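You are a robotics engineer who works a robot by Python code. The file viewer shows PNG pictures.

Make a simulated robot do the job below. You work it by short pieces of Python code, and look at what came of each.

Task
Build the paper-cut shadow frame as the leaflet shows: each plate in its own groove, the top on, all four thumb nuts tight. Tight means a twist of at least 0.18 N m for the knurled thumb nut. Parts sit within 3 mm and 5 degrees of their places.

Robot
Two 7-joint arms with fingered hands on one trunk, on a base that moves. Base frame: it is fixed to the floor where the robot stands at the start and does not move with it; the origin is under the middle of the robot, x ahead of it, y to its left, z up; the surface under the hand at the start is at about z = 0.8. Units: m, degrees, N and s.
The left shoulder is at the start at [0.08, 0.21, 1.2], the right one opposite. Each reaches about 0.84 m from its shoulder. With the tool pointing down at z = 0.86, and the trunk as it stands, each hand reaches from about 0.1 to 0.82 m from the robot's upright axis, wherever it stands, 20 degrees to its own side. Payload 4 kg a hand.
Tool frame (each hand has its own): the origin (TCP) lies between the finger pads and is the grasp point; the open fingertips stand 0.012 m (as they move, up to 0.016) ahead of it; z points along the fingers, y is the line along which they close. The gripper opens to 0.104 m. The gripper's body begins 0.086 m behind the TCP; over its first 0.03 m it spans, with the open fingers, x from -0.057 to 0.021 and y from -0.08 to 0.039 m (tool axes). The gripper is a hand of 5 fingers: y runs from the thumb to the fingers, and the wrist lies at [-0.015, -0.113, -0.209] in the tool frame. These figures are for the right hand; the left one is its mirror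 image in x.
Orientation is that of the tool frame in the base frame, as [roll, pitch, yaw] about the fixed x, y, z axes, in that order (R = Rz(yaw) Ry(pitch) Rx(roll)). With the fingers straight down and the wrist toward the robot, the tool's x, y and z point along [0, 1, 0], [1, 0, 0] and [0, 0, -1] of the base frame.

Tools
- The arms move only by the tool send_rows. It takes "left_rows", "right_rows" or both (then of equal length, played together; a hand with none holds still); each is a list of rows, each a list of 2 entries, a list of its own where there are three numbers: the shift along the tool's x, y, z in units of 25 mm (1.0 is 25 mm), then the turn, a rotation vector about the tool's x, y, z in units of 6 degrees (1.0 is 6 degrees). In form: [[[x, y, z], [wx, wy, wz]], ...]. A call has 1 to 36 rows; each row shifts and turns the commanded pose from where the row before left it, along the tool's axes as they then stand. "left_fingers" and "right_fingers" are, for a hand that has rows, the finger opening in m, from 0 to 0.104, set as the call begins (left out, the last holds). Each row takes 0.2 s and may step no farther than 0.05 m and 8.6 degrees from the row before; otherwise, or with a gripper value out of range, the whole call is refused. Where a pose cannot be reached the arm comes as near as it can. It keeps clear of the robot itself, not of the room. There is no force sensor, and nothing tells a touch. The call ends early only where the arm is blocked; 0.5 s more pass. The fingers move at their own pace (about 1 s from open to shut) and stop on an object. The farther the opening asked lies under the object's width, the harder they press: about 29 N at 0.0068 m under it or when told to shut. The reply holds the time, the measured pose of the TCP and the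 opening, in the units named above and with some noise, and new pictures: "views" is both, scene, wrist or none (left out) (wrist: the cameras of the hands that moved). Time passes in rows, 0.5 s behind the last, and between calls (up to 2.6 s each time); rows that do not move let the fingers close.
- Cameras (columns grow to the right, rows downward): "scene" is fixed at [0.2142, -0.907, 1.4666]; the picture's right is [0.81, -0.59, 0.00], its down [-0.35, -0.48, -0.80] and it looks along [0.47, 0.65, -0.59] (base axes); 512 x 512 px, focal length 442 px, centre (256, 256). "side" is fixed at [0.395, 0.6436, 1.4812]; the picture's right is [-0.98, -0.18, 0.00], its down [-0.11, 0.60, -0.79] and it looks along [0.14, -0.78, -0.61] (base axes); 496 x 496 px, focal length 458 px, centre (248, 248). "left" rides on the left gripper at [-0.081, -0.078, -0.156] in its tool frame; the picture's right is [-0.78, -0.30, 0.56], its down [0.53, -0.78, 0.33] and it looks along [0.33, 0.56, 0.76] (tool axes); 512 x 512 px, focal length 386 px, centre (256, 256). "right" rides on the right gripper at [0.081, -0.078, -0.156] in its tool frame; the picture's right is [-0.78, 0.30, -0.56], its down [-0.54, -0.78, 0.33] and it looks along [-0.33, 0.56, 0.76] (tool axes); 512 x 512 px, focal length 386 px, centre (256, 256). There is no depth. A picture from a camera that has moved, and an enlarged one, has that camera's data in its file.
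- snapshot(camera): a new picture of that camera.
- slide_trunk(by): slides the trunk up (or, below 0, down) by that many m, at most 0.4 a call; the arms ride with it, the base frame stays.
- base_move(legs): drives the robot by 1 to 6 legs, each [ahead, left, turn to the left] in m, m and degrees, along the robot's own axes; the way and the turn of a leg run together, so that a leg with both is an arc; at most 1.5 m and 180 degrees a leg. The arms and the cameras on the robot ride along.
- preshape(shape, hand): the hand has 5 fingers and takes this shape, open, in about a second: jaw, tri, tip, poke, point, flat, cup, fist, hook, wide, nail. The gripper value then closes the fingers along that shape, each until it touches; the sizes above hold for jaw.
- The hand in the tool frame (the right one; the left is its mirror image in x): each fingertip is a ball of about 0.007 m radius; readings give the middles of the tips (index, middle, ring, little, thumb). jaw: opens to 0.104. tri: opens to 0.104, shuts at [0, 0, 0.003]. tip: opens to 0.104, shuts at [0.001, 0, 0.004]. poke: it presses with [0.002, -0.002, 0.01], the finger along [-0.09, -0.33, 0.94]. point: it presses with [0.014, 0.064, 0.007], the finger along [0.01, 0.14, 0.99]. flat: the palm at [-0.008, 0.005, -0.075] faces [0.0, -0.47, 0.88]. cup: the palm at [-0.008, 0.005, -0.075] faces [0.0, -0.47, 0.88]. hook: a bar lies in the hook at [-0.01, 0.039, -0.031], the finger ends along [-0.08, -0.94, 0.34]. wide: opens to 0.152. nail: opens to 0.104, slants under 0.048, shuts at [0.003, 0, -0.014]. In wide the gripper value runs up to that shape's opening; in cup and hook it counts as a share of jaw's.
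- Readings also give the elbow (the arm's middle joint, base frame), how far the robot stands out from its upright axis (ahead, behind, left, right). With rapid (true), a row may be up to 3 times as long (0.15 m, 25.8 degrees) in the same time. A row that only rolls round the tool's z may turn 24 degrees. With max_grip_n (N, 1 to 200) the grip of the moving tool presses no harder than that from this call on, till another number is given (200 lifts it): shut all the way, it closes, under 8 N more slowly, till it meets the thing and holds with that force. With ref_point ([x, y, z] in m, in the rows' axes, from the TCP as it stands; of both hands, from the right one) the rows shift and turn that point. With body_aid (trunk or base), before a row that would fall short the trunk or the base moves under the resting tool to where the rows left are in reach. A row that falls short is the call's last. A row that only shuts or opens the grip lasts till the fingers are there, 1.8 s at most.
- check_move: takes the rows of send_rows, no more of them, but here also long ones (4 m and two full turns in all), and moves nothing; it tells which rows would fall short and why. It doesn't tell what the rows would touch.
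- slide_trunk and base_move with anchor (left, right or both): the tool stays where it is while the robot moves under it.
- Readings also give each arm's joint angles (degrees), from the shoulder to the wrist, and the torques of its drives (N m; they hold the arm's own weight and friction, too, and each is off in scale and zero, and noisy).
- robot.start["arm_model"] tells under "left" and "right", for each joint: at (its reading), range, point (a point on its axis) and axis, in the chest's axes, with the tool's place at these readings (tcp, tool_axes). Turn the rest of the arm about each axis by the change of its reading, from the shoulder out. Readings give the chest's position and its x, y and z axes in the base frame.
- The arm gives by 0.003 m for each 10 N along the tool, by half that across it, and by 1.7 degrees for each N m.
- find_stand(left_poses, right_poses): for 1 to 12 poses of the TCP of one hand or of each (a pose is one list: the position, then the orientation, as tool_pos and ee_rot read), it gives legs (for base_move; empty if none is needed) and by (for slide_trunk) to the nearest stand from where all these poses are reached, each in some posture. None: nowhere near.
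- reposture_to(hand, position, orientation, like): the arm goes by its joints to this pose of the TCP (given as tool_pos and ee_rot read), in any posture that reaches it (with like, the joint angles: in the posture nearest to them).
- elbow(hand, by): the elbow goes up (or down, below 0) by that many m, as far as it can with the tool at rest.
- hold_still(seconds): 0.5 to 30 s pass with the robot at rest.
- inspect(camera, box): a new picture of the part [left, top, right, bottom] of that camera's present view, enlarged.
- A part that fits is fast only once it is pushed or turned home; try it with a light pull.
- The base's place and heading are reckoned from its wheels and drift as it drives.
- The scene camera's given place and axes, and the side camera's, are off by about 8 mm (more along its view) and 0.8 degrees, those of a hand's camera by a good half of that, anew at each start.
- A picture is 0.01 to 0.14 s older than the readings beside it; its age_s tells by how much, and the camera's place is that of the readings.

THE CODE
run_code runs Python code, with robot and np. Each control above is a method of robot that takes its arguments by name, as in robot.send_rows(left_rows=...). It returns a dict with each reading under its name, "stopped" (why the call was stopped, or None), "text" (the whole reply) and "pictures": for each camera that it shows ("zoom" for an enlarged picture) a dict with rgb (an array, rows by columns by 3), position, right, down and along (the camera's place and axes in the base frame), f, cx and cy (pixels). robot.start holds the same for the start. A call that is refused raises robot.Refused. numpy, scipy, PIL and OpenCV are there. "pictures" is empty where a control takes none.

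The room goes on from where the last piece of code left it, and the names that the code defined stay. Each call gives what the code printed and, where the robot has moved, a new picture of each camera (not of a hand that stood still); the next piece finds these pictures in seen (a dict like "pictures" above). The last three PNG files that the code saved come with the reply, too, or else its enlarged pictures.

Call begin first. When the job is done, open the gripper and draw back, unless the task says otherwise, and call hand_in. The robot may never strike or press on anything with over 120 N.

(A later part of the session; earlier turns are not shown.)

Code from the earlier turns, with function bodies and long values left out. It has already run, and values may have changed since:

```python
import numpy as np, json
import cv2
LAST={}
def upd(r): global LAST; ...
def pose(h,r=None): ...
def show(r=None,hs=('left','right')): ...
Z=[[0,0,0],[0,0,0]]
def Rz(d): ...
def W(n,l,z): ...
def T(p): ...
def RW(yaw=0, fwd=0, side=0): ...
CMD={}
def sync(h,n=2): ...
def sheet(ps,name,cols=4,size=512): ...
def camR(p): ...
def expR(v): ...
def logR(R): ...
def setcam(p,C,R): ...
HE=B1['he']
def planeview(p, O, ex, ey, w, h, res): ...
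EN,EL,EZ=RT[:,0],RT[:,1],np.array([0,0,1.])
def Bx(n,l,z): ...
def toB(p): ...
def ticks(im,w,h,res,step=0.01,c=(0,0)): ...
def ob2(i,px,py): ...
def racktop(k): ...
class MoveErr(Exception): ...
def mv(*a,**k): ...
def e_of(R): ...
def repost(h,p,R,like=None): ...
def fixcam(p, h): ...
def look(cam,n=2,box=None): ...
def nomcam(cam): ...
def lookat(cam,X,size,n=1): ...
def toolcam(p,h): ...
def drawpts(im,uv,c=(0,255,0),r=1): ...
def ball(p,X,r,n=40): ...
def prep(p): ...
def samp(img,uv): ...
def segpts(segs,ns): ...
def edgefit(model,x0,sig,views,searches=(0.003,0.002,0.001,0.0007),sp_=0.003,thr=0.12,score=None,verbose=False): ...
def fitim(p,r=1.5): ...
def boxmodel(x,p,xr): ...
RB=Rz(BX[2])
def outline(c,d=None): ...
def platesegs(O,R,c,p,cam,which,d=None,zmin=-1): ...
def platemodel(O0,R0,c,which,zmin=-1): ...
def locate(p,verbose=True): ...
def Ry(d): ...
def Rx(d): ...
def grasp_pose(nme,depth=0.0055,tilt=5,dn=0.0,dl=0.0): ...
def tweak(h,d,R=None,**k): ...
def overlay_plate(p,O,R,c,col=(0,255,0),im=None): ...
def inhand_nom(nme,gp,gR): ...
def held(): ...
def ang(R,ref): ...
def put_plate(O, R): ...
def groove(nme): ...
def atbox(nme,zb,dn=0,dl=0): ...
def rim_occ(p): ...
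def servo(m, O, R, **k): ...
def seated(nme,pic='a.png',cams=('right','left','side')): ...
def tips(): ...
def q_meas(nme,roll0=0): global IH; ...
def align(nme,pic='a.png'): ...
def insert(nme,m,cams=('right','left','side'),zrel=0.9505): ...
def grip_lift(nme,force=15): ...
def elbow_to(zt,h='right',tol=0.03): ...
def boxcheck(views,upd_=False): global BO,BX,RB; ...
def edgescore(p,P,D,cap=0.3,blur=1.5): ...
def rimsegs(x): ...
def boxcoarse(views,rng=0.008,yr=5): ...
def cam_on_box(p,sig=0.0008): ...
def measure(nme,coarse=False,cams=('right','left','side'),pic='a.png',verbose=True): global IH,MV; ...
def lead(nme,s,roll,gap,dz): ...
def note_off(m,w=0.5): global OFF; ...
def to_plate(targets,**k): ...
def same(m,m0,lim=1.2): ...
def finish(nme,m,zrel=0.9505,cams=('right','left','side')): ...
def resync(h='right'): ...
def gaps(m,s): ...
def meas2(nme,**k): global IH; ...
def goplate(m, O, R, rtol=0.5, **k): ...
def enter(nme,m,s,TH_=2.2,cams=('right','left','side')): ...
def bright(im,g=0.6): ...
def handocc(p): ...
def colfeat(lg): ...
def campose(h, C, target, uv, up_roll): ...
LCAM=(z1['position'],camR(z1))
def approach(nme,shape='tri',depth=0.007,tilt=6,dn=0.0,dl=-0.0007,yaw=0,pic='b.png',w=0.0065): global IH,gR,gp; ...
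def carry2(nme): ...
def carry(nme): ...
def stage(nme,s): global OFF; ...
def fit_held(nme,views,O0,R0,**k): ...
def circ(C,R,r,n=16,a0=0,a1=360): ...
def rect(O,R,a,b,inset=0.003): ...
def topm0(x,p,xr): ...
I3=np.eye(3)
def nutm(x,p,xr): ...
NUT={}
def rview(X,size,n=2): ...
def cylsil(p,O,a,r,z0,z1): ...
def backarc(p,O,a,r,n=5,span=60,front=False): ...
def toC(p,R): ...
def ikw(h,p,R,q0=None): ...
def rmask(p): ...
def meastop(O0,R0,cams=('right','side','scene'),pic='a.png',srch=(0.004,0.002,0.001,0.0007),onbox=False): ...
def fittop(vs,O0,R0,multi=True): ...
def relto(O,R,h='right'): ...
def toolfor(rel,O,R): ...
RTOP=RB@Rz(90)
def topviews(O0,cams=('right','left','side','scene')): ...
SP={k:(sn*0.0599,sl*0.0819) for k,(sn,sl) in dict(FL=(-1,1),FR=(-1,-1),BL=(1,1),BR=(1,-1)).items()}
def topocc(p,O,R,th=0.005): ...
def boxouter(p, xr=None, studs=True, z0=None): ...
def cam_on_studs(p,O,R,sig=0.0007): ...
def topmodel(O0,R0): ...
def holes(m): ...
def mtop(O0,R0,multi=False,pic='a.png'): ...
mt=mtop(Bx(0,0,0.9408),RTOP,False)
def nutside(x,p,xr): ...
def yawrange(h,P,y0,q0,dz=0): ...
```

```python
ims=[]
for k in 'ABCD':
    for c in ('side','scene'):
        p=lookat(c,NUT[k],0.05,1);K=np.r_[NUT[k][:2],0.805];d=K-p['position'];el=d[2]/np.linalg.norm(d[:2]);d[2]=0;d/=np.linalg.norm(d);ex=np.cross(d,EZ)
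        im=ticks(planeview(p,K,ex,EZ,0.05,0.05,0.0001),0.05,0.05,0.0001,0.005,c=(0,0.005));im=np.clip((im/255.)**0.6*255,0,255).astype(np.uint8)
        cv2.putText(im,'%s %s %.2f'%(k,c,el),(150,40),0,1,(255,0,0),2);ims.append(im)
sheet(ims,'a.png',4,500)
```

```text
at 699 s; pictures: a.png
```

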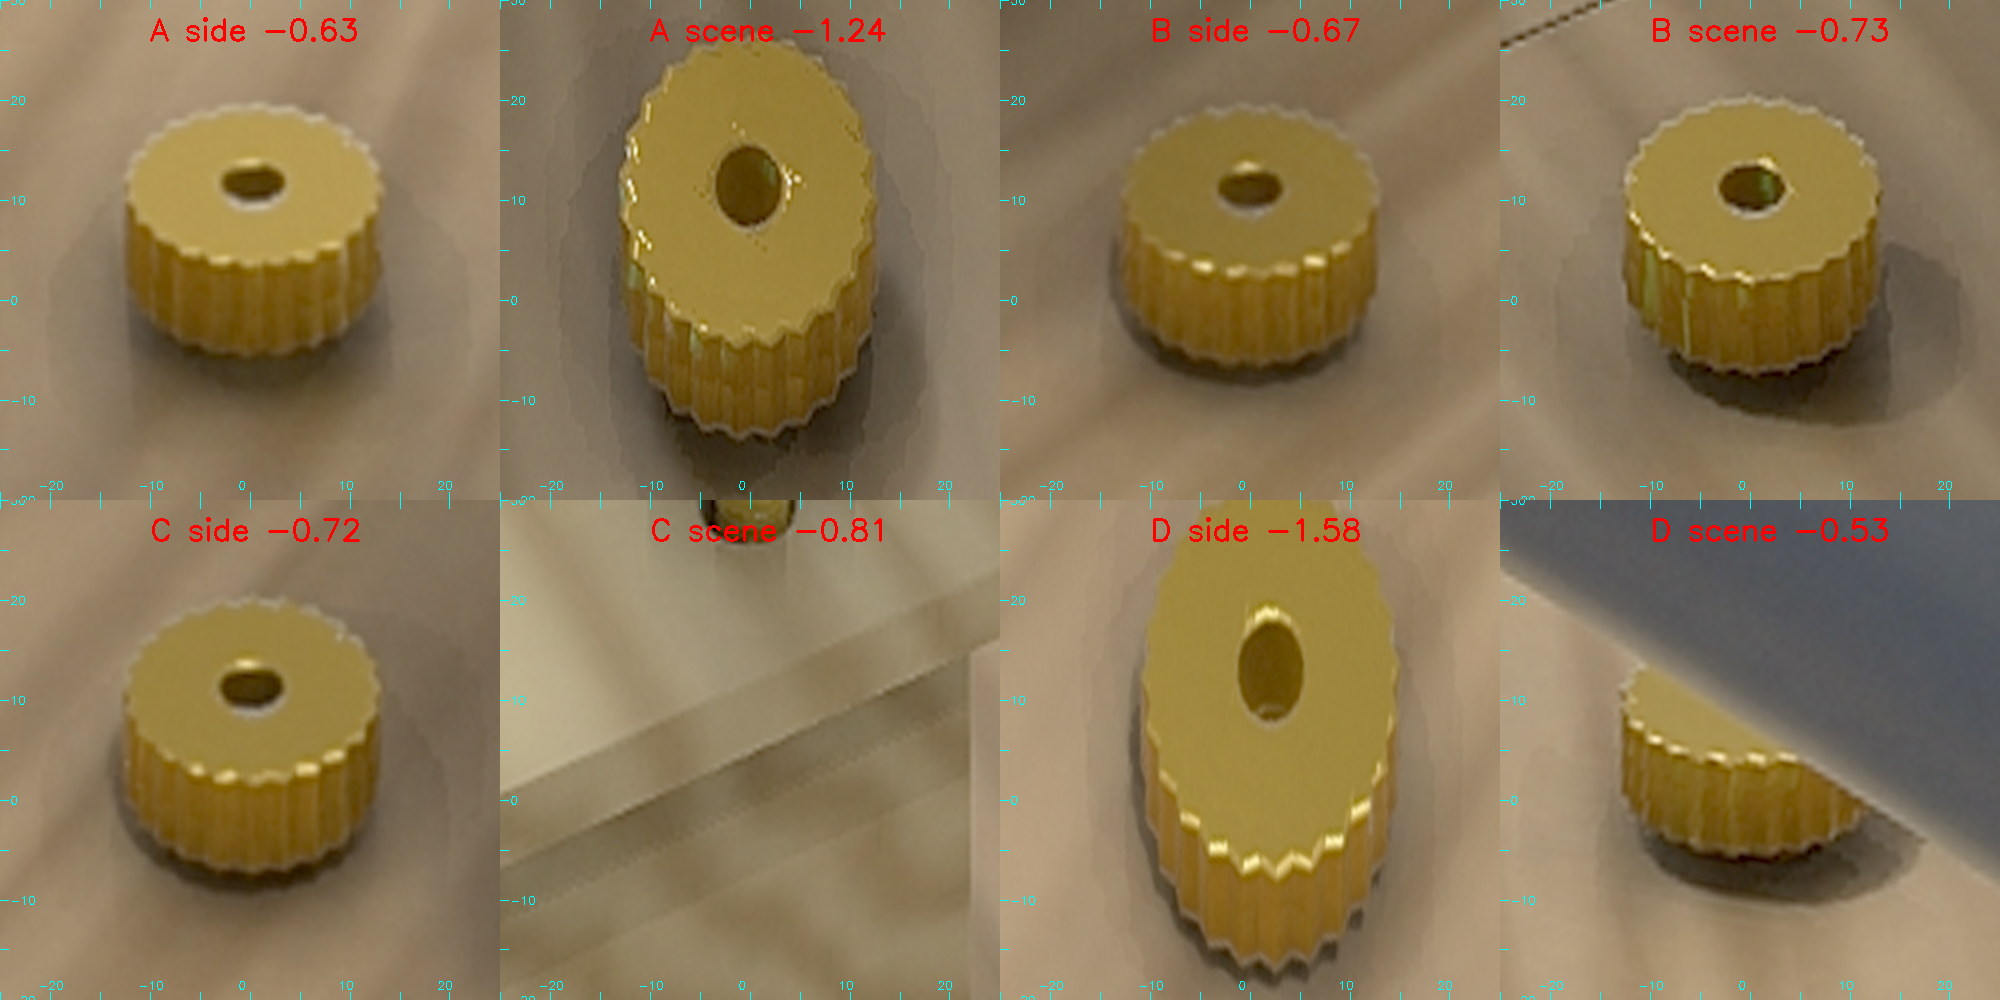

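```python
sync('right',2)
RA=RW(45)
mv('right',[(W(0.56,-0.25,1.02),RA),(W(0.515,-0.335,1.0),RA),(np.r_[NUT['A'][:2],0.86],RA,0.02)],fingers=0.04,pad=2);tips();show(hs=['right'])
def nuttop(O0,R0=np.eye(3),full=True):
    def f(x,p,xr):
        O=O0+x[:3];R=(expR(np.radians([x[3],x[4],0])) if len(x)>3 else I3)@R0
        return circ(O,R,0.0031,12)+circ(O,R,0.0127,24)
    return f
def nutincam(h,X0,z=None,size=0.05):
    # nut top centre from the hand camera alone, in the tool frame and in the room (by the readings)
    p=lookat(h,X0,size,1)
    x,sd,info=edgefit(nuttop(X0),[0,0,0],[.003,.003,.0003 if z is None else z],[p],searches=(0.004,0.002,0.001,0.0007),sp_=0.001)
    tp,tR=pose(h);X=X0+x
    return X,(X-tp)@tR,info,p
X,xt_,info,p=nutincam('right',NUT['A']);print(np.round(T(X-NUT['A'])*1e3,1),np.round(xt_*1e3,1),info)
sheet([fitim(p),lookat('side',NUT['A']+EZ*.04,0.25,1),lookat('scene',NUT['A']+EZ*.04,0.25,1)],'a.png',3,660)
```

```text
w 0.0405 tips [0.0088, 0.0269, 0.0038] [-0.0088, 0.0271, 0.0042] [-0.0001, -0.0276, 0.0028] (array([-0.6, -0.4, -0.5]), array([ 0.07, -0.35, -0.4 ]))
right [0.4485, -0.4203, 0.8595] [179.7, 0.2, 124.0] w 0.0405 q [88.5, 72.0, -147.0, 107.6, 34.7, -11.1, 11.0] el [0.1839, -0.6466, 1.2585]
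[-0.8  0.5  0. ] [ 1.   0.3 47.9] [(62, 96)]
at 704 s; pictures: scene, right, side, a.png
```

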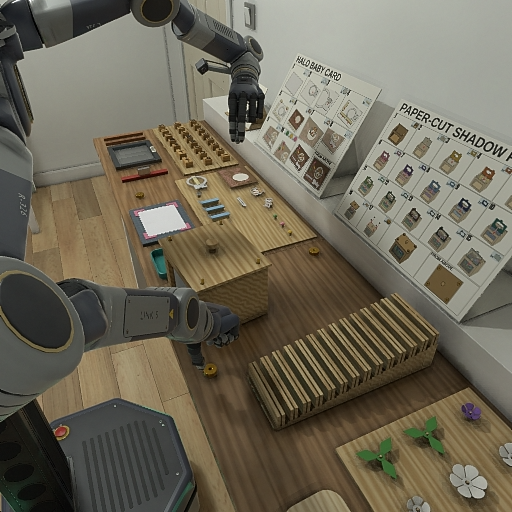

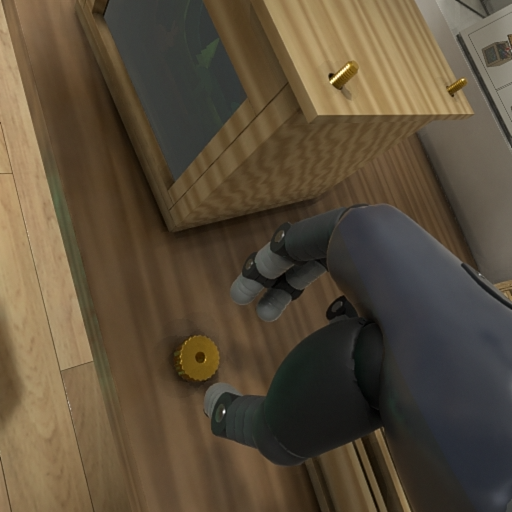

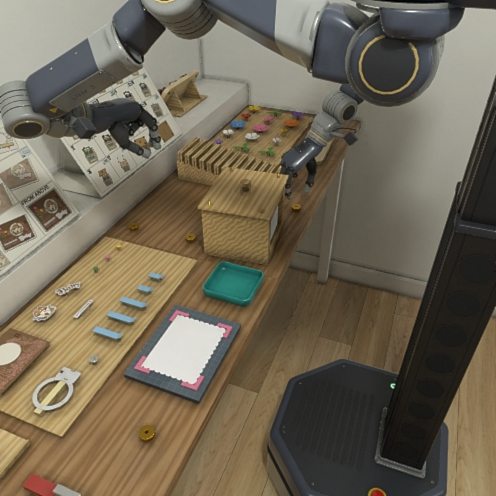

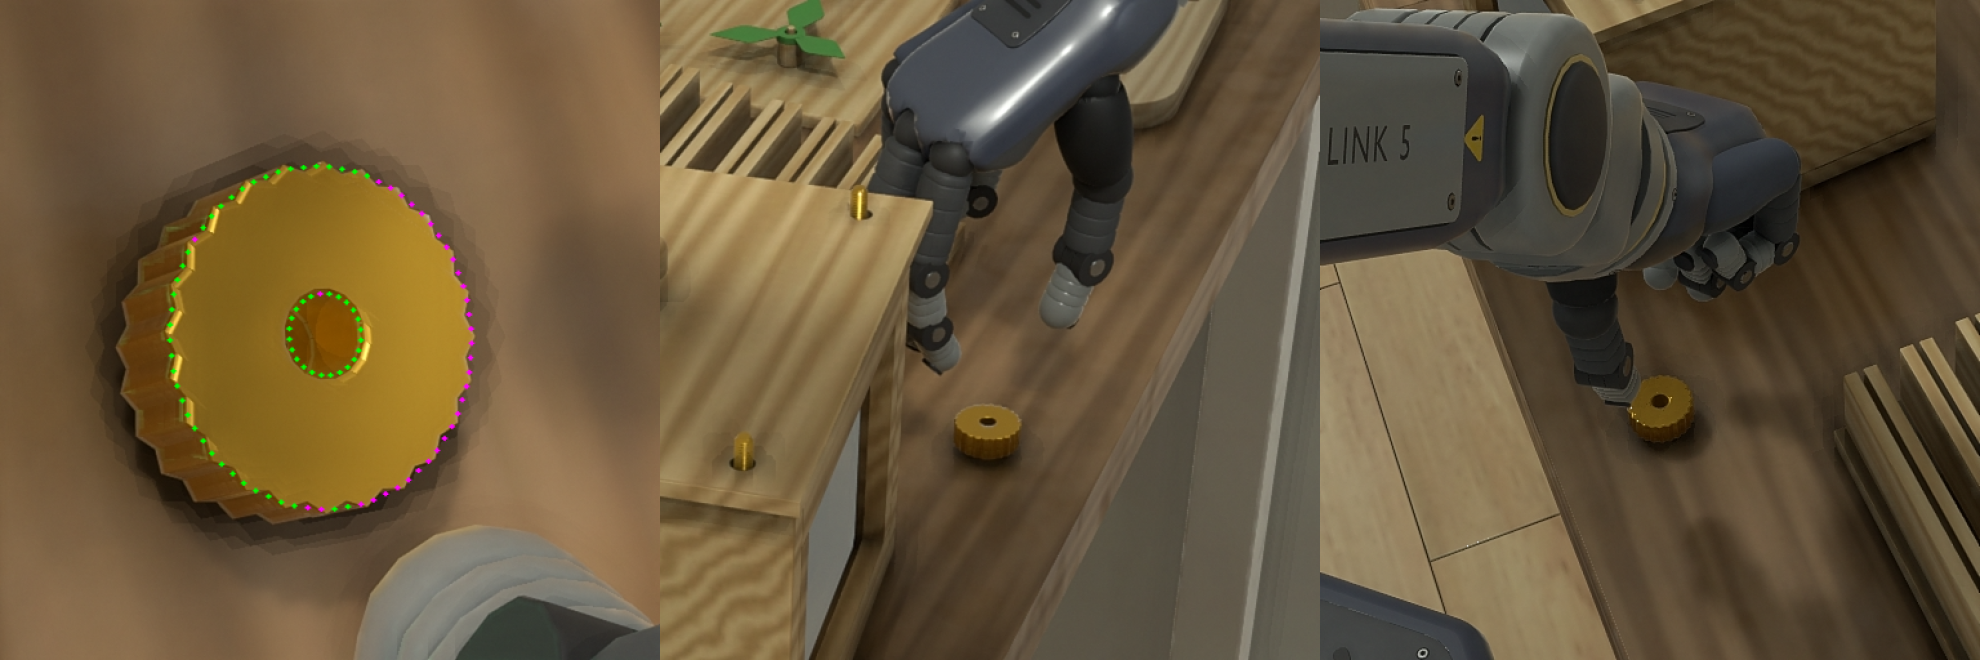

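```python
upd(robot.elbow(hand='right',by=-0.07));show(hs=['right'])
mv('right',[(np.r_[NUT['A'][:2],0.825],RA,0.012)],fingers=0.036,pad=2);tips()
X,xt_,info,p=nutincam('right',NUT['A']);print(np.round(T(X-NUT['A'])*1e3,1),np.round(xt_*1e3,1),info)
tR=CMD['right'][1]
d=tR@(xt_-np.array([0,-0.001,-0.0008]));print(d)
tweak('right',d*[1,1,0.7],step=0.004,pad=1);tips()
X,xt_,info,p=nutincam('right',NUT['A']);print(np.round(T(X-NUT['A'])*1e3,1),np.round(xt_*1e3,1),info,pose('right')[0])
sheet([fitim(p),lookat('side',NUT['A']+EZ*.0,0.1,1),lookat('scene',NUT['A']+EZ*.0,0.1,1)],'a.png',3,660)
```

```text
right [0.4489, -0.4201, 0.8591] [179.7, 0.2, 124.0] w 0.0405 q [105.7, 59.9, -139.4, 107.2, 60.5, -26.5, -31.2] el [0.1106, -0.5935, 1.1976]
w 0.0374 tips [0.0082, 0.0251, 0.0043] [-0.0086, 0.0255, 0.0046] [0.0002, -0.0255, 0.0033] (array([ 0.6, -0.8, -1.5]), array([ 0.07, -0.35, -0.4 ]))
[0. 0. 0.] [ 1.   0.1 11.9] [(0, 96)]
[ 0.0003  0.0015 -0.0127]
w 0.0374 tips [0.0082, 0.0251, 0.0043] [-0.0086, 0.0255, 0.0046] [0.0002, -0.0255, 0.0033] (array([ 0.2, -1.1, -2.2]), array([ 0.07, -0.35, -0.4 ]))
[0. 0. 0.] [-0.  -0.5  2.3] [(0, 96)] [ 0.4495 -0.4197  0.8139]
at 707 s; pictures: scene, right, side, a.png
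```

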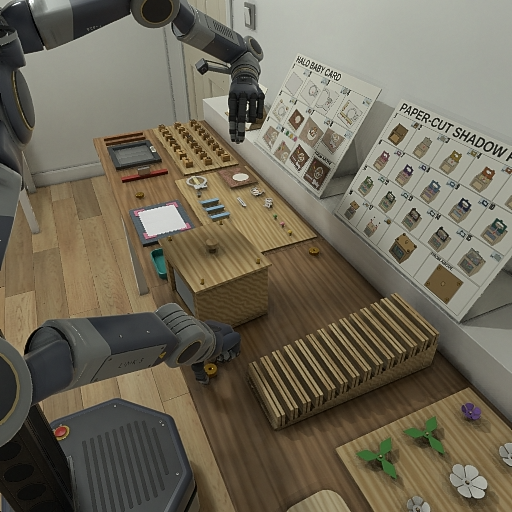

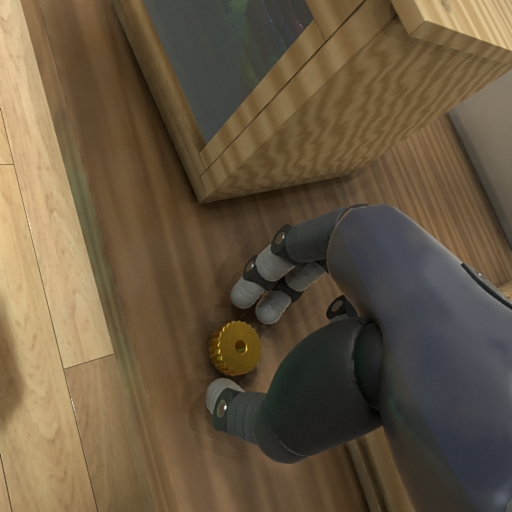

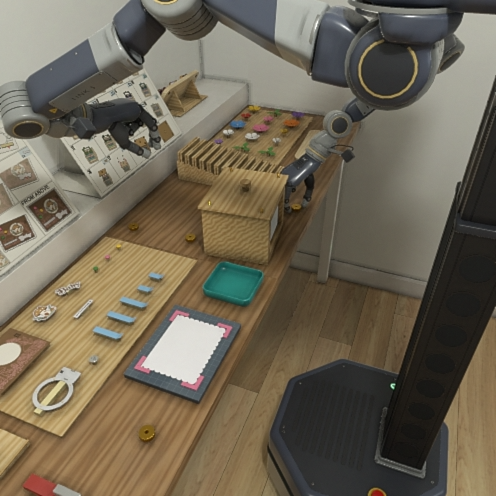

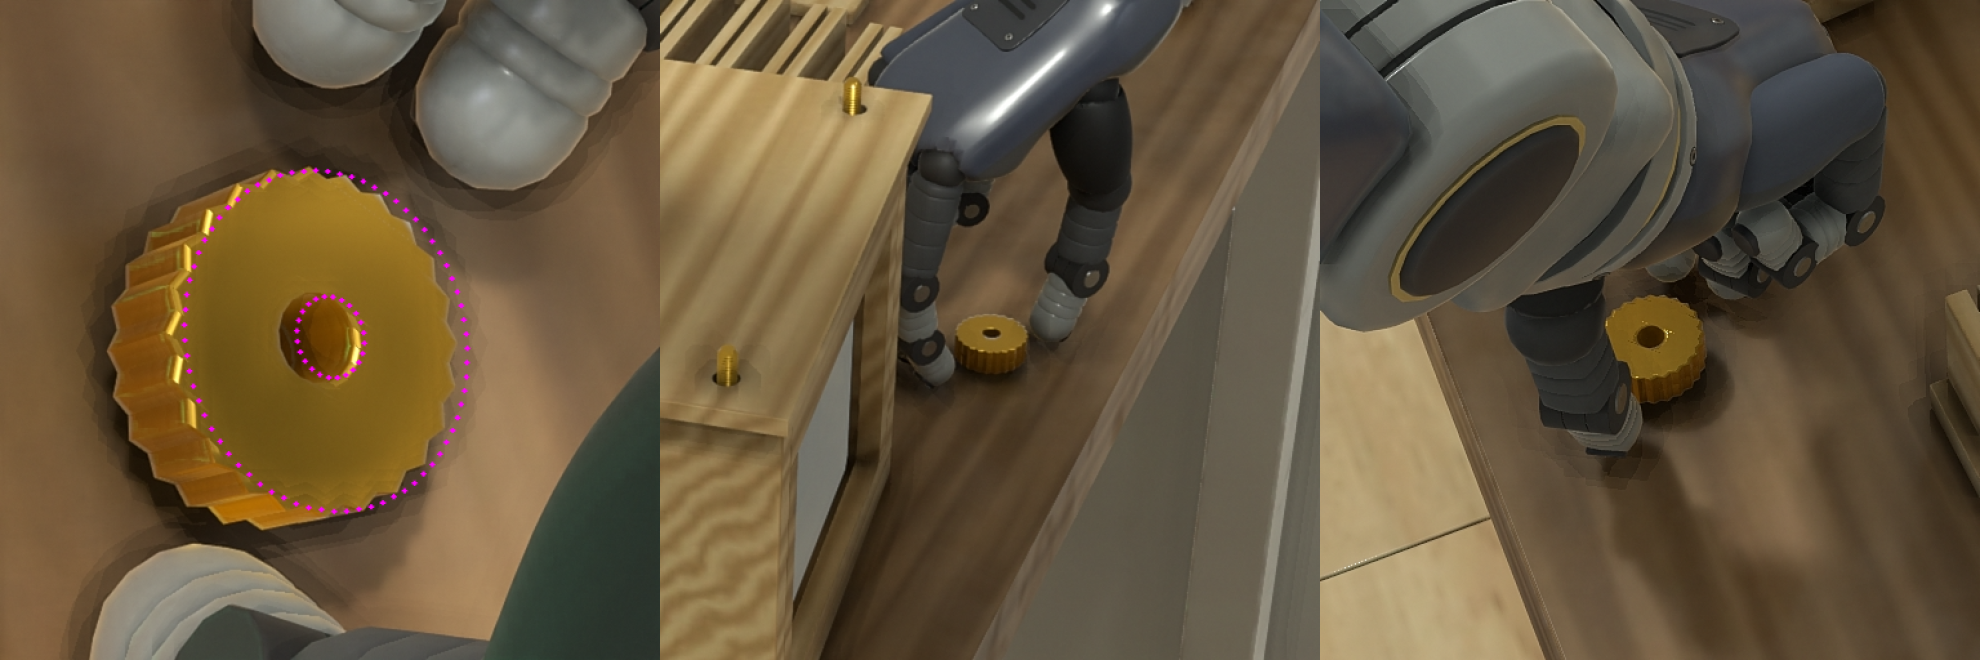

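```python
def teeth(O,R,ph,ro=0.013,ri=0.0122):
    a=np.radians(ph+np.arange(49)*7.5);r=np.where(np.arange(49)%2==0,ro,ri)
    P=O+r[:,None]*(np.cos(a)[:,None]*R[:,0]+np.sin(a)[:,None]*R[:,1])
    return [(P[i]*0.8+P[i+1]*0.2,P[i]*0.2+P[i+1]*0.8) for i in range(48)]
def nuttop(O0,R0=np.eye(3)):
    def f(x,p,xr):
        O=O0+x[:3];R=(expR(np.radians([x[3],x[4],0])) if len(x)>3 else I3)@R0
        return circ(O-R[:,2]*0.0003,R,0.0032,12)+circ(O-R[:,2]*0.0002,R,0.0126,24)
    return f
def nomask(p): p['mask']=np.full(p['rgb'].shape[:2],255,np.uint8);return p
def nutincam(h,X0,z=None,size=0.05):
    p=nomask(lookat(h,X0,size,1))
    x,sd,info=edgefit(nuttop(X0),[0,0,0],[.003,.003,.0001 if z is None else z],[p],searches=(0.003,0.002,0.001,0.0007),sp_=0.001,thr=0.06)
    tp,tR=pose(h);X=X0+x
    return X,(X-tp)@tR,info,p
X,xt_,info,p=nutincam('right',NUT['A']);print(np.round(T(X-NUT['A'])*1e3,1),np.round(xt_*1e3,1),info,pose('right')[0])
X,xt2,info,p2=nutincam('right',NUT['A'],0.003);print(np.round(T(X-NUT['A'])*1e3,1),np.round(xt2*1e3,1),info,pose('right')[0])
im=planeview(p,NUT['A'],-EL,EN,0.04,0.04,0.00006)
sheet([fitim(p),fitim(p2),ticks(im,0.04,0.04,0.00006,0.001)],'a.png',3,660)
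```

```text
[-1.1  0.3  0. ] [ 0.9 -1.   2.3] [(85, 96)] [ 0.4495 -0.4197  0.8139]
[-1.5  0.4  0.6] [ 1.2 -1.2  1.7] [(88, 96)] [ 0.4495 -0.4197  0.8139]
at 707 s; pictures: a.png
```

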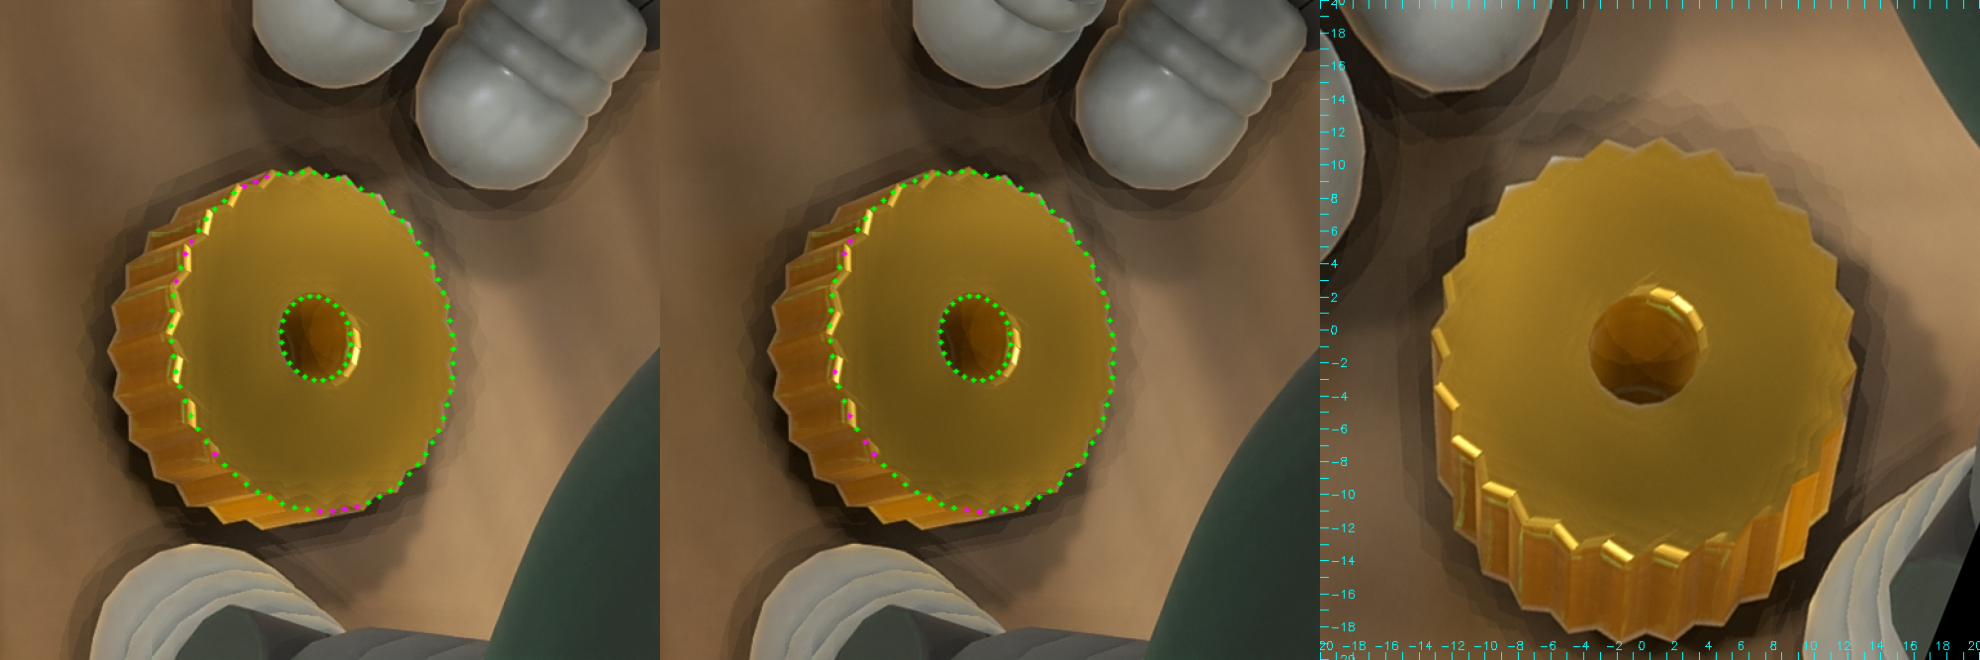

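```python
tR=CMD['right'][1]
tweak('right',tR@np.array([0.0006,0,0.0035]),step=0.002,pad=1);tips();print(pose('right')[0],LAST['right_joint torques'])
X,xt_,info,p0=nutincam('right',NUT['A']);print(np.round(xt_*1e3,1),info)
upd(robot.send_rows(right_rows=[Z]*8,right_fingers=0.0,max_grip_n=8));tips()
X,xt_,info,p1=nutincam('right',NUT['A']);print(np.round(T(X-NUT['A'])*1e3,1),np.round(xt_*1e3,1),info)
tweak('right',EZ*0.016,step=0.005,pad=2);tips()
def nutpose(X0,cams=('right','side','scene'),pic='a.png',R0=I3,sig=0.002,search=(0.003,0.002,0.001,0.0007),sa=3):
    vs=[]
    for c in cams:
        p=nomask(lookat(c,X0,0.05,1))
        if c=='left' and LOBS: setcam(p,*LCAM)
        vs.append(p)
    x,sd,info=edgefit(nuttop(X0,R0),[0]*5,[sig]*3+[sa]*2,vs,searches=search,sp_=0.001,thr=0.06)
    if pic: sheet([fitim(p) for p in vs],pic,len(vs),min(660,2000//len(vs)))
    return dict(O=X0+x[:3],R=expR(np.radians([x[3],x[4],0]))@R0,info=info,views=vs,x=x)
LOBS=True
mn=nutpose(X+EZ*0.016);tp,tR=pose('right');print(np.round((mn['O']-tp)@tR*1e3,1),np.round(mn['x'][3:],1),mn['info'])
sheet([fitim(p0),fitim(p1)],'b.png',2,660)
```

```text
w 0.0376 tips [0.0082, 0.0251, 0.0043] [-0.0086, 0.0255, 0.0046] [0.0002, -0.0255, 0.0033] (array([ 0.2, -1.1, -0.3]), array([ 0.07, -0.35, -0.4 ]))
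[ 0.4491 -0.4192  0.8123] [-0.68, 6.99, 2.28, 4.43, 0.27, 0.7, -0.01]
[-0.5 -0.9  0.7] [(86, 96)]
w 0.0167 tips [0.0075, 0.0147, 0.004] [-0.0088, 0.0131, 0.0043] [-0.0003, -0.0196, 0.0028] (array([-0. , -1.6,  0.1]), array([-0.  , -0.28, -0.4 ]))
[-1.1 -0.1 -0. ] [ 0.2 -0.8  1.1] [(79, 96)]
w 0.0167 tips [0.0075, 0.0147, 0.004] [-0.0088, 0.0131, 0.0043] [-0.0003, -0.0196, 0.0028] (array([ 1.2, -1.2, -2.5]), array([ 0.07, -0.35, -0.4 ]))
[ 1.3 -0.5 -0.1] [1.3 1.3] [(76, 96), (62, 96), (60, 96)]
at 712 s; pictures: scene, right, side, a.png, b.png
```

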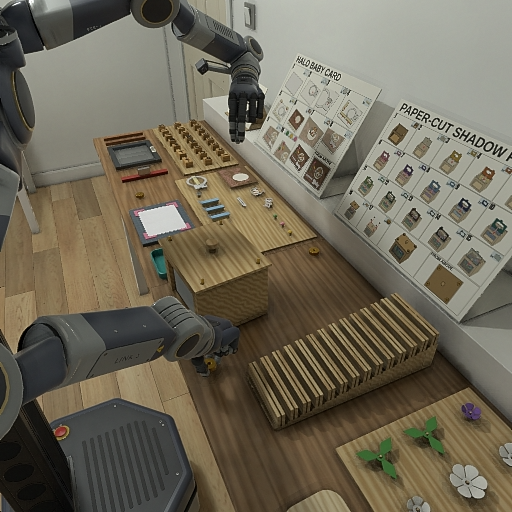

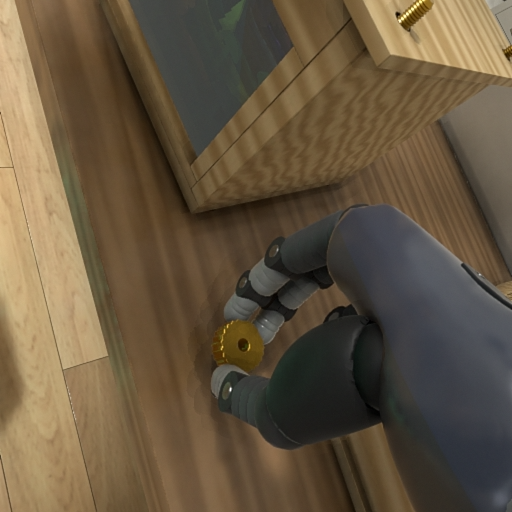

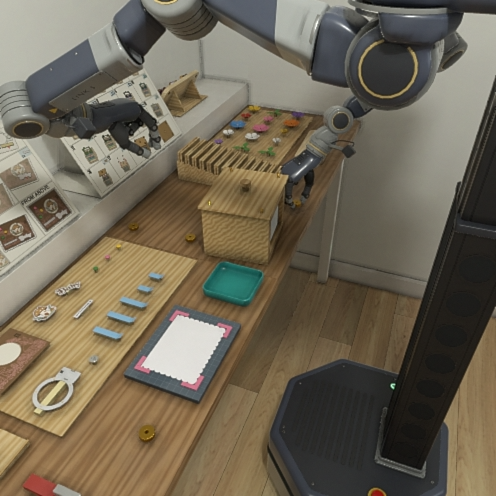

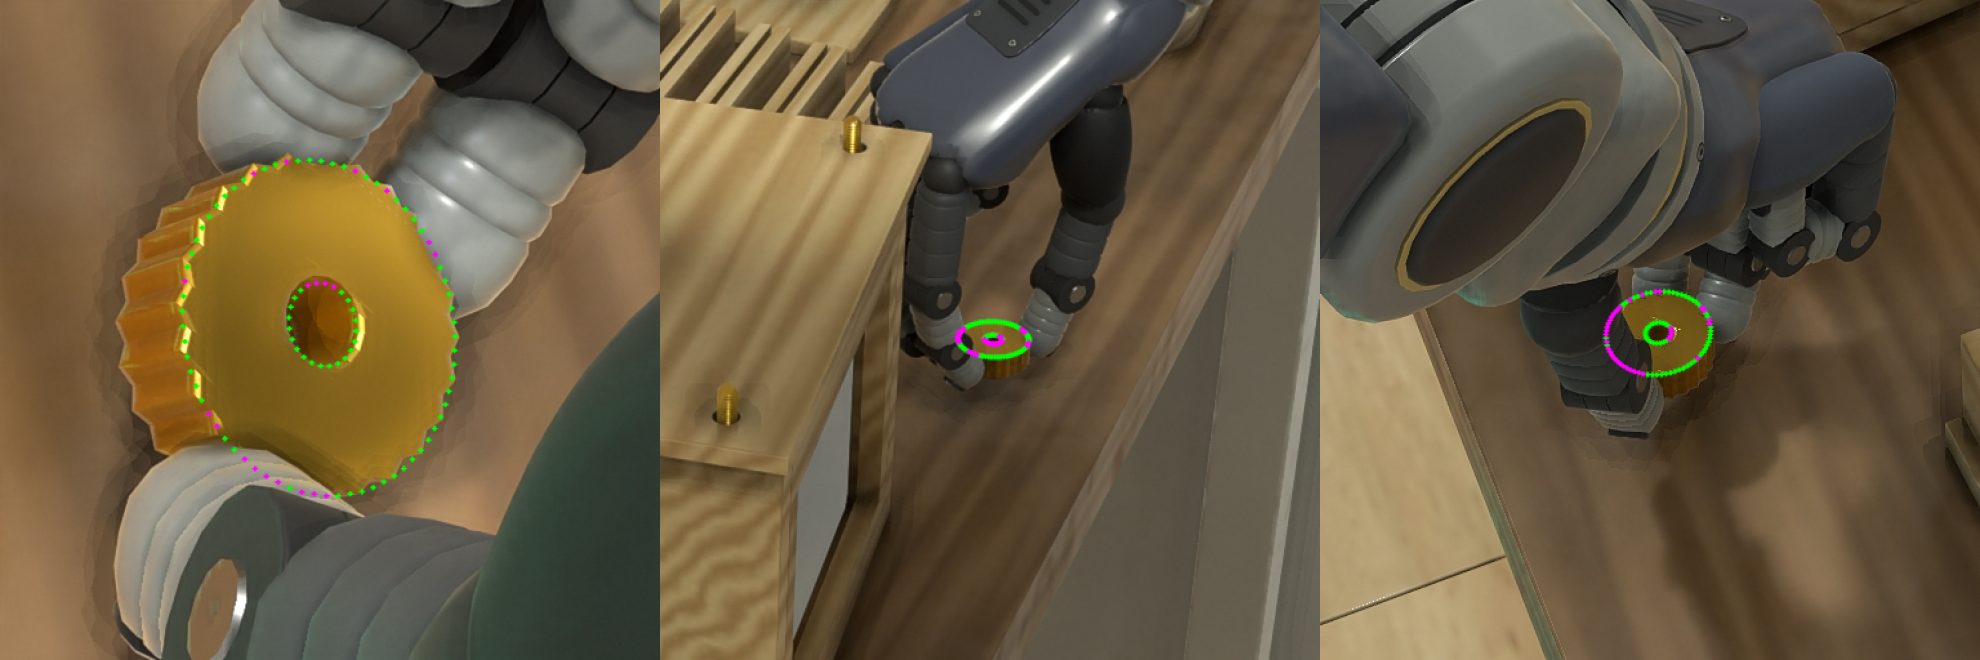

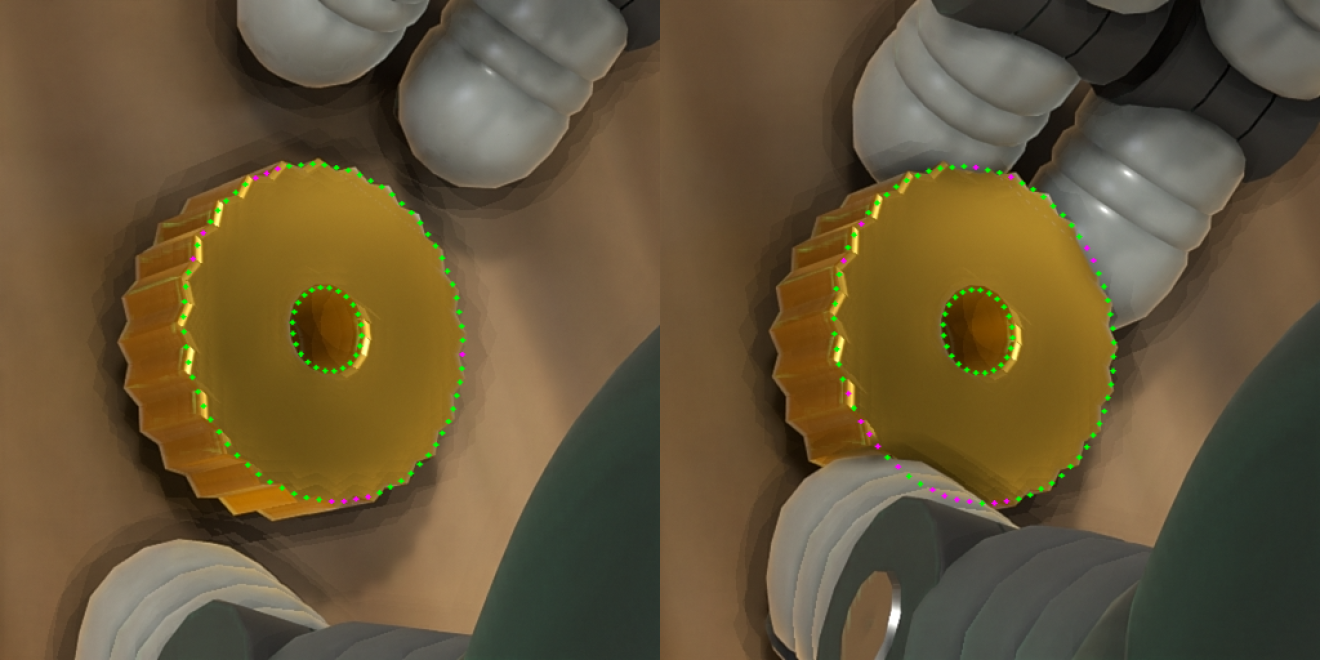

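```python
def stud(k,z=0.9516): return Bx(*SP[k],z)
p0=CMD['right'][0]
mv('right',[(p0+EZ*0.05-EL*0.004,RA,0.02),(np.r_[p0[:2],1.0]-EL*0.004,RA,0.025),(stud('FR',1.0),RA,0.02)],pad=2);tips();show(hs=['right'])
print(LAST["right joints allow a turn about the tool's z of"])
def roll(deg,step=10):
    n=int(np.ceil(abs(deg)/step-1e-9));return [[[0,0,0],[0,0,deg/n/6]] for i in range(n)]
# positive roll about tool z = clockwise from above
print(robot.check_move(right_rows=roll(-180,10))['text'])
print(robot.check_move(right_rows=roll(100,10))['text'])
```

```text
w 0.0173 tips [0.0075, 0.0147, 0.004] [-0.0088, 0.0131, 0.0043] [-0.0003, -0.0196, 0.0028] (array([1.1, 0.8, 0.2]), array([-0.  , -0.42, -0.4 ]))
right [0.4957, -0.3376, 1.0002] [179.7, 0.3, 124.0] w 0.0173 q [83.1, 65.7, -118.5, 130.8, 44.7, -50.1, 13.7] el [0.2031, -0.636, 1.2162]
[90.0, -220.0]
every row is in reach
right fingertips at the last pose, as now bent (base frame): [[0.487, -0.354, 0.995], [0.479, -0.339, 0.995], [0.485, -0.315, 1.064], [0.478, -0.305, 1.069], [0.511, -0.328, 0.996]]
every row is in reach
right fingertips at the last pose, as now bent (base frame): [[0.508, -0.349, 0.995], [0.492, -0.354, 0.995], [0.47, -0.344, 1.064], [0.459, -0.349, 1.069], [0.487, -0.322, 0.996]]
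at 715 s; pictures: scene, right, side
```

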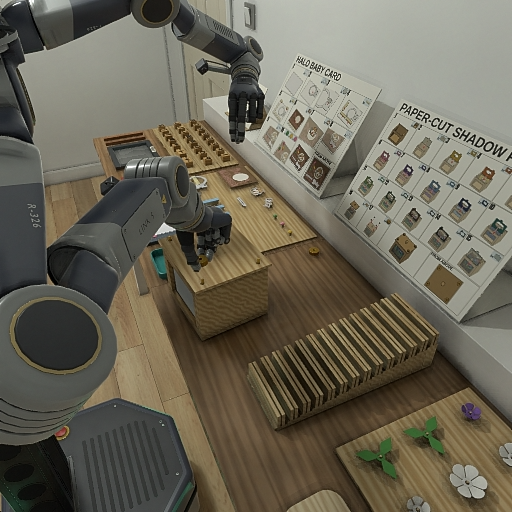

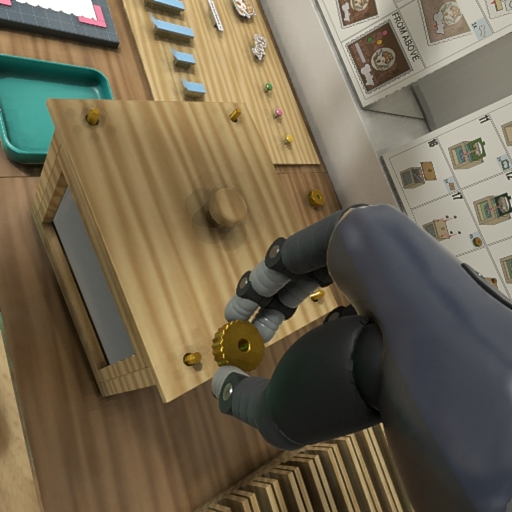

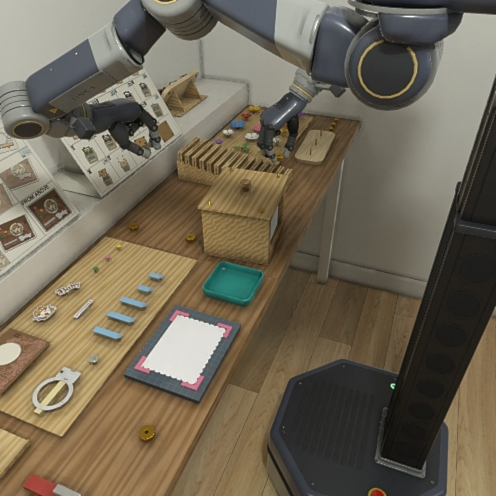

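```python
def doroll(h,deg,step=10,fingers=None,grip=None,pad=0,dz=0.0):
    p,R=CMD[h];n=int(np.ceil(abs(deg)/step-1e-9))
    rows=[[[0,0,dz/n/0.025],[0,0,deg/n/6]] for i in range(n)]+[Z]*pad
    kw={h+'_rows':rows}
    if fingers is not None: kw[h+'_fingers']=float(fingers)
    if grip is not None: kw['max_grip_n']=grip
    t0=LAST['time'];r=upd(robot.send_rows(**kw))
    if r['stopped']: print(r['text']);raise MoveErr('stopped')
    CMD[h]=(p+R[:,2]*dz,R@Rz(deg));return r
def yawof(h='right'):
    y=T(pose(h)[1][:,1]);return np.degrees(np.arctan2(y[1],y[0]))
tweak('right',-EZ*0.015,step=0.008)
rec=[];ims=[]
def rec1():
    tp,tR=pose('right');m=nutpose(tp+tR@np.array([0.0005,-0.0005,0]),cams=('right','left','side','scene'),pic=None)
    print('yaw %.0f'%yawof(),'tcp',np.round((toB(tp)-np.r_[SP['FR'],0.985])*1e3,1),'tilt',np.round(np.degrees(T(tR[:,2])[:2]),2),'nut',np.round((toB(m['O'])-np.r_[SP['FR'],0.985])*1e3,1),'n',np.round(np.degrees(T(m['R'][:,2])[:2]),1),'inhand',np.round((m['O']-tp)@tR*1e3,1),[i[0] for i in m['info']],LAST['right_joint angles'],LAST['right_joint torques'][4:],LAST['time'])
    rec.append((tp,tR,m));ims.extend(fitim(p) for p in m['views'])
rec1()
for d in [-90,-90,90,90,45]:
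    doroll('right',d,10);rec1()
sheet(ims,'a.png',8,250)
```

```text
yaw 45 tcp [-0.2 -1.6  1. ] tilt [0.35 0.07] nut [-0.3 -1.  -1. ] n [-1.8  0.6] inhand [0.5 0.3 2. ] [73, 54, 51, 63] [83.9, 64.2, -121.5, 129.0, 42.3, -48.1, 13.0] [-0.08, 1.02, -0.08] 716.0
yaw 134 tcp [-0.6 -1.4  0.6] tilt [ 0.42 -0.  ] nut [ 0.  -1.5 -0.3] n [6.5 1.3] inhand [-0.4 -0.5  0.9] [59, 38, 42, 26] [51.4, 77.4, -108.8, 98.8, 112.3, -72.6, -94.5] [0.89, 0.09, 0.05] 718.3
yaw -135 tcp [-0.2 -0.1 -1.4] tilt [ 0.21 -0.21] nut [ 0.9 -0.2 -1.4] n [-3.  -0.7] inhand [ 0.8 -0.8  0. ] [70, 45, 50, 29] [19.9, 82.8, -112.0, 94.7, 99.6, -100.6, -148.5] [0.49, -0.66, 0.03] 720.6
yaw 135 tcp [-0.1 -0.5 -1.4] tilt [0.28 0.14] nut [ 0.3 -1.6 -1.4] n [0.9 2.3] inhand [ 0.4 -1.2 -0. ] [52, 36, 32, 19] [51.1, 78.3, -108.6, 98.9, 113.4, -72.6, -94.3] [0.85, 0.01, 0.03] 722.8
yaw 45 tcp [ 1.2 -0.3 -0.5] tilt [ 0.42 -0.  ] nut [-0.3 -0.7 -1.8] n [ 0.1 -0.6] inhand [ 0.6 -1.4  1.3] [55, 46, 64, 43] [82.4, 66.5, -122.3, 128.8, 41.7, -46.0, 15.5] [-0.14, 0.83, 0.05] 725.1
yaw -0 tcp [ 1.5 -0.5 -0.1] tilt [ 0.2 -0. ] nut [ 0.3  1.3 -1.6] n [ 0.5 -0.3] inhand [ 1.7 -1.4  1.5] [59, 78, 53, 77] [86.9, 38.7, -132.3, 134.1, -3.6, -84.3, 57.9] [-0.52, 0.46, -0.04] 726.7
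at 727 s; pictures: scene, right, side, a.png
```

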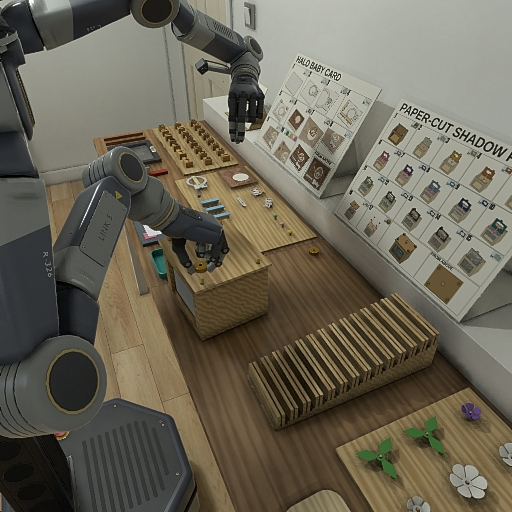

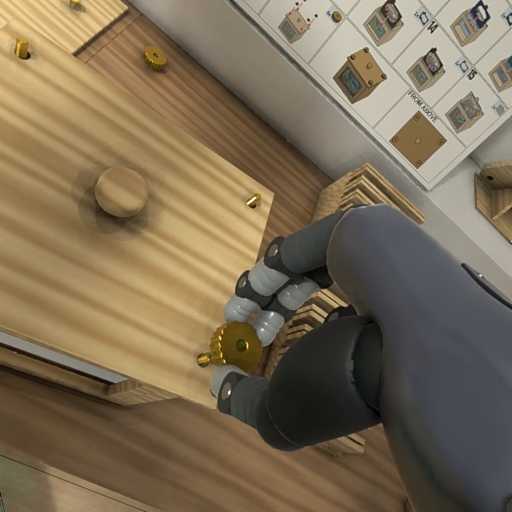

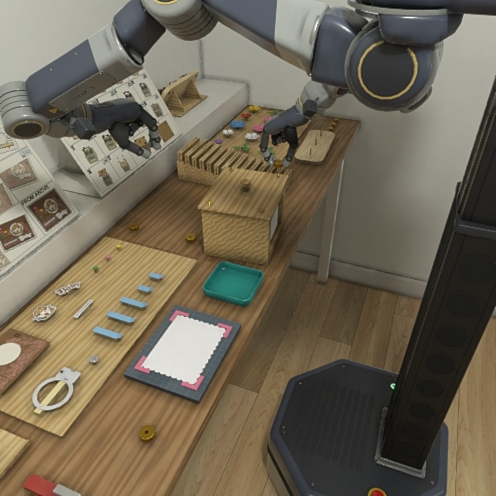

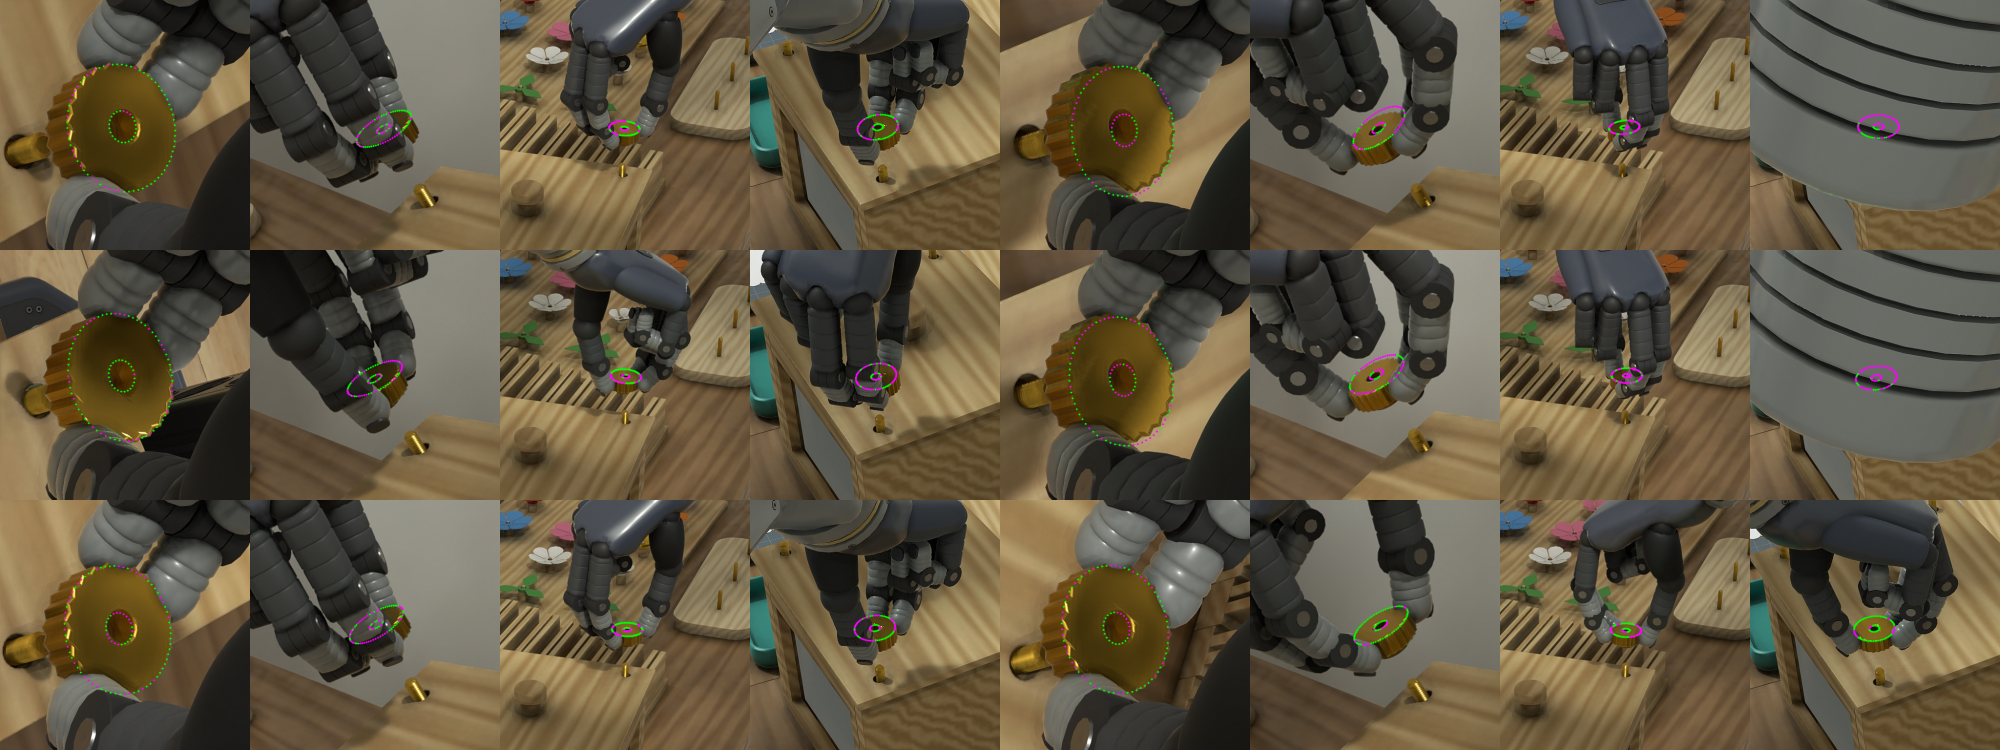

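```python
def toolview(p,tp,tR,z=0.0,w=0.044,res=0.00011):
    return ticks(planeview(p,tp+tR[:,2]*z,-tR[:,0],tR[:,1],w,w,res),w,w,res,0.002)
def camtool(p,h='right'):
    tR=camR(p)@HE[h][1].T;return p['position']-tR@HE[h][0],tR
ims=[];
for p in [p1,mn['views'][0]]+[r[2]['views'][0] for r in rec]:
    tp,tR=camtool(p);ims.append(toolview(p,tp,tR))
    X0=tp+tR@np.array([0.001,-0.001,0.001])
    x,sd,info=edgefit(nuttop(X0,np.eye(3)),[0]*5,[.002]*3+[3,3],[p],searches=(0.002,0.001,0.0007),sp_=0.001,thr=0.06)
    X=(X0+x[:3]-tp)@tR;c=HE['right'][0];X1=c+(X-c)*(0-c[2])/(X[2]-c[2])
    print(np.round(X*1e3,1),'on z=0',np.round(X1*1e3,2),np.round(x[3:],1),info)
sheet(ims,'a.png',4,450);tips()
```

```text
[ 0.7 -0.5  0.4] on z=0 [ 0.88 -0.63  0.  ] [-0.3  1.1] [(81, 96)]
[ 0.7 -0.5  0.3] on z=0 [ 0.83 -0.61  0.  ] [-0.2  1.4] [(81, 96)]
[ 0.1 -0.3  0.8] on z=0 [ 0.53 -0.69  0.  ] [1.1 1.2] [(86, 96)]
[ 0.8 -0.6  0.4] on z=0 [ 1.   -0.78  0.  ] [-1.2 -0.7] [(81, 96)]
[ 0.7 -0.4  0.6] on z=0 [ 0.99 -0.7   0.  ] [ 0.4 -2.8] [(74, 96)]
[ 0.9 -0.6  0.4] on z=0 [ 1.11 -0.78  0.  ] [-0.9 -0.4] [(79, 96)]
[ 0.7 -0.8  0.9] on z=0 [ 1.2  -1.16  0.  ] [2.2 1.4] [(70, 96)]
[ 0.9 -1.   1.1] on z=0 [ 1.49 -1.48  0.  ] [1.2 0.3] [(67, 96)]
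w 0.0177 tips [0.0087, 0.0143, 0.0025] [-0.0085, 0.012, 0.0029] [-0.0003, -0.0196, 0.0028] (array([ 1.5, -0.4, -0.1]), array([-0. , -0.2, -0.4]))
at 727 s; pictures: a.png
```

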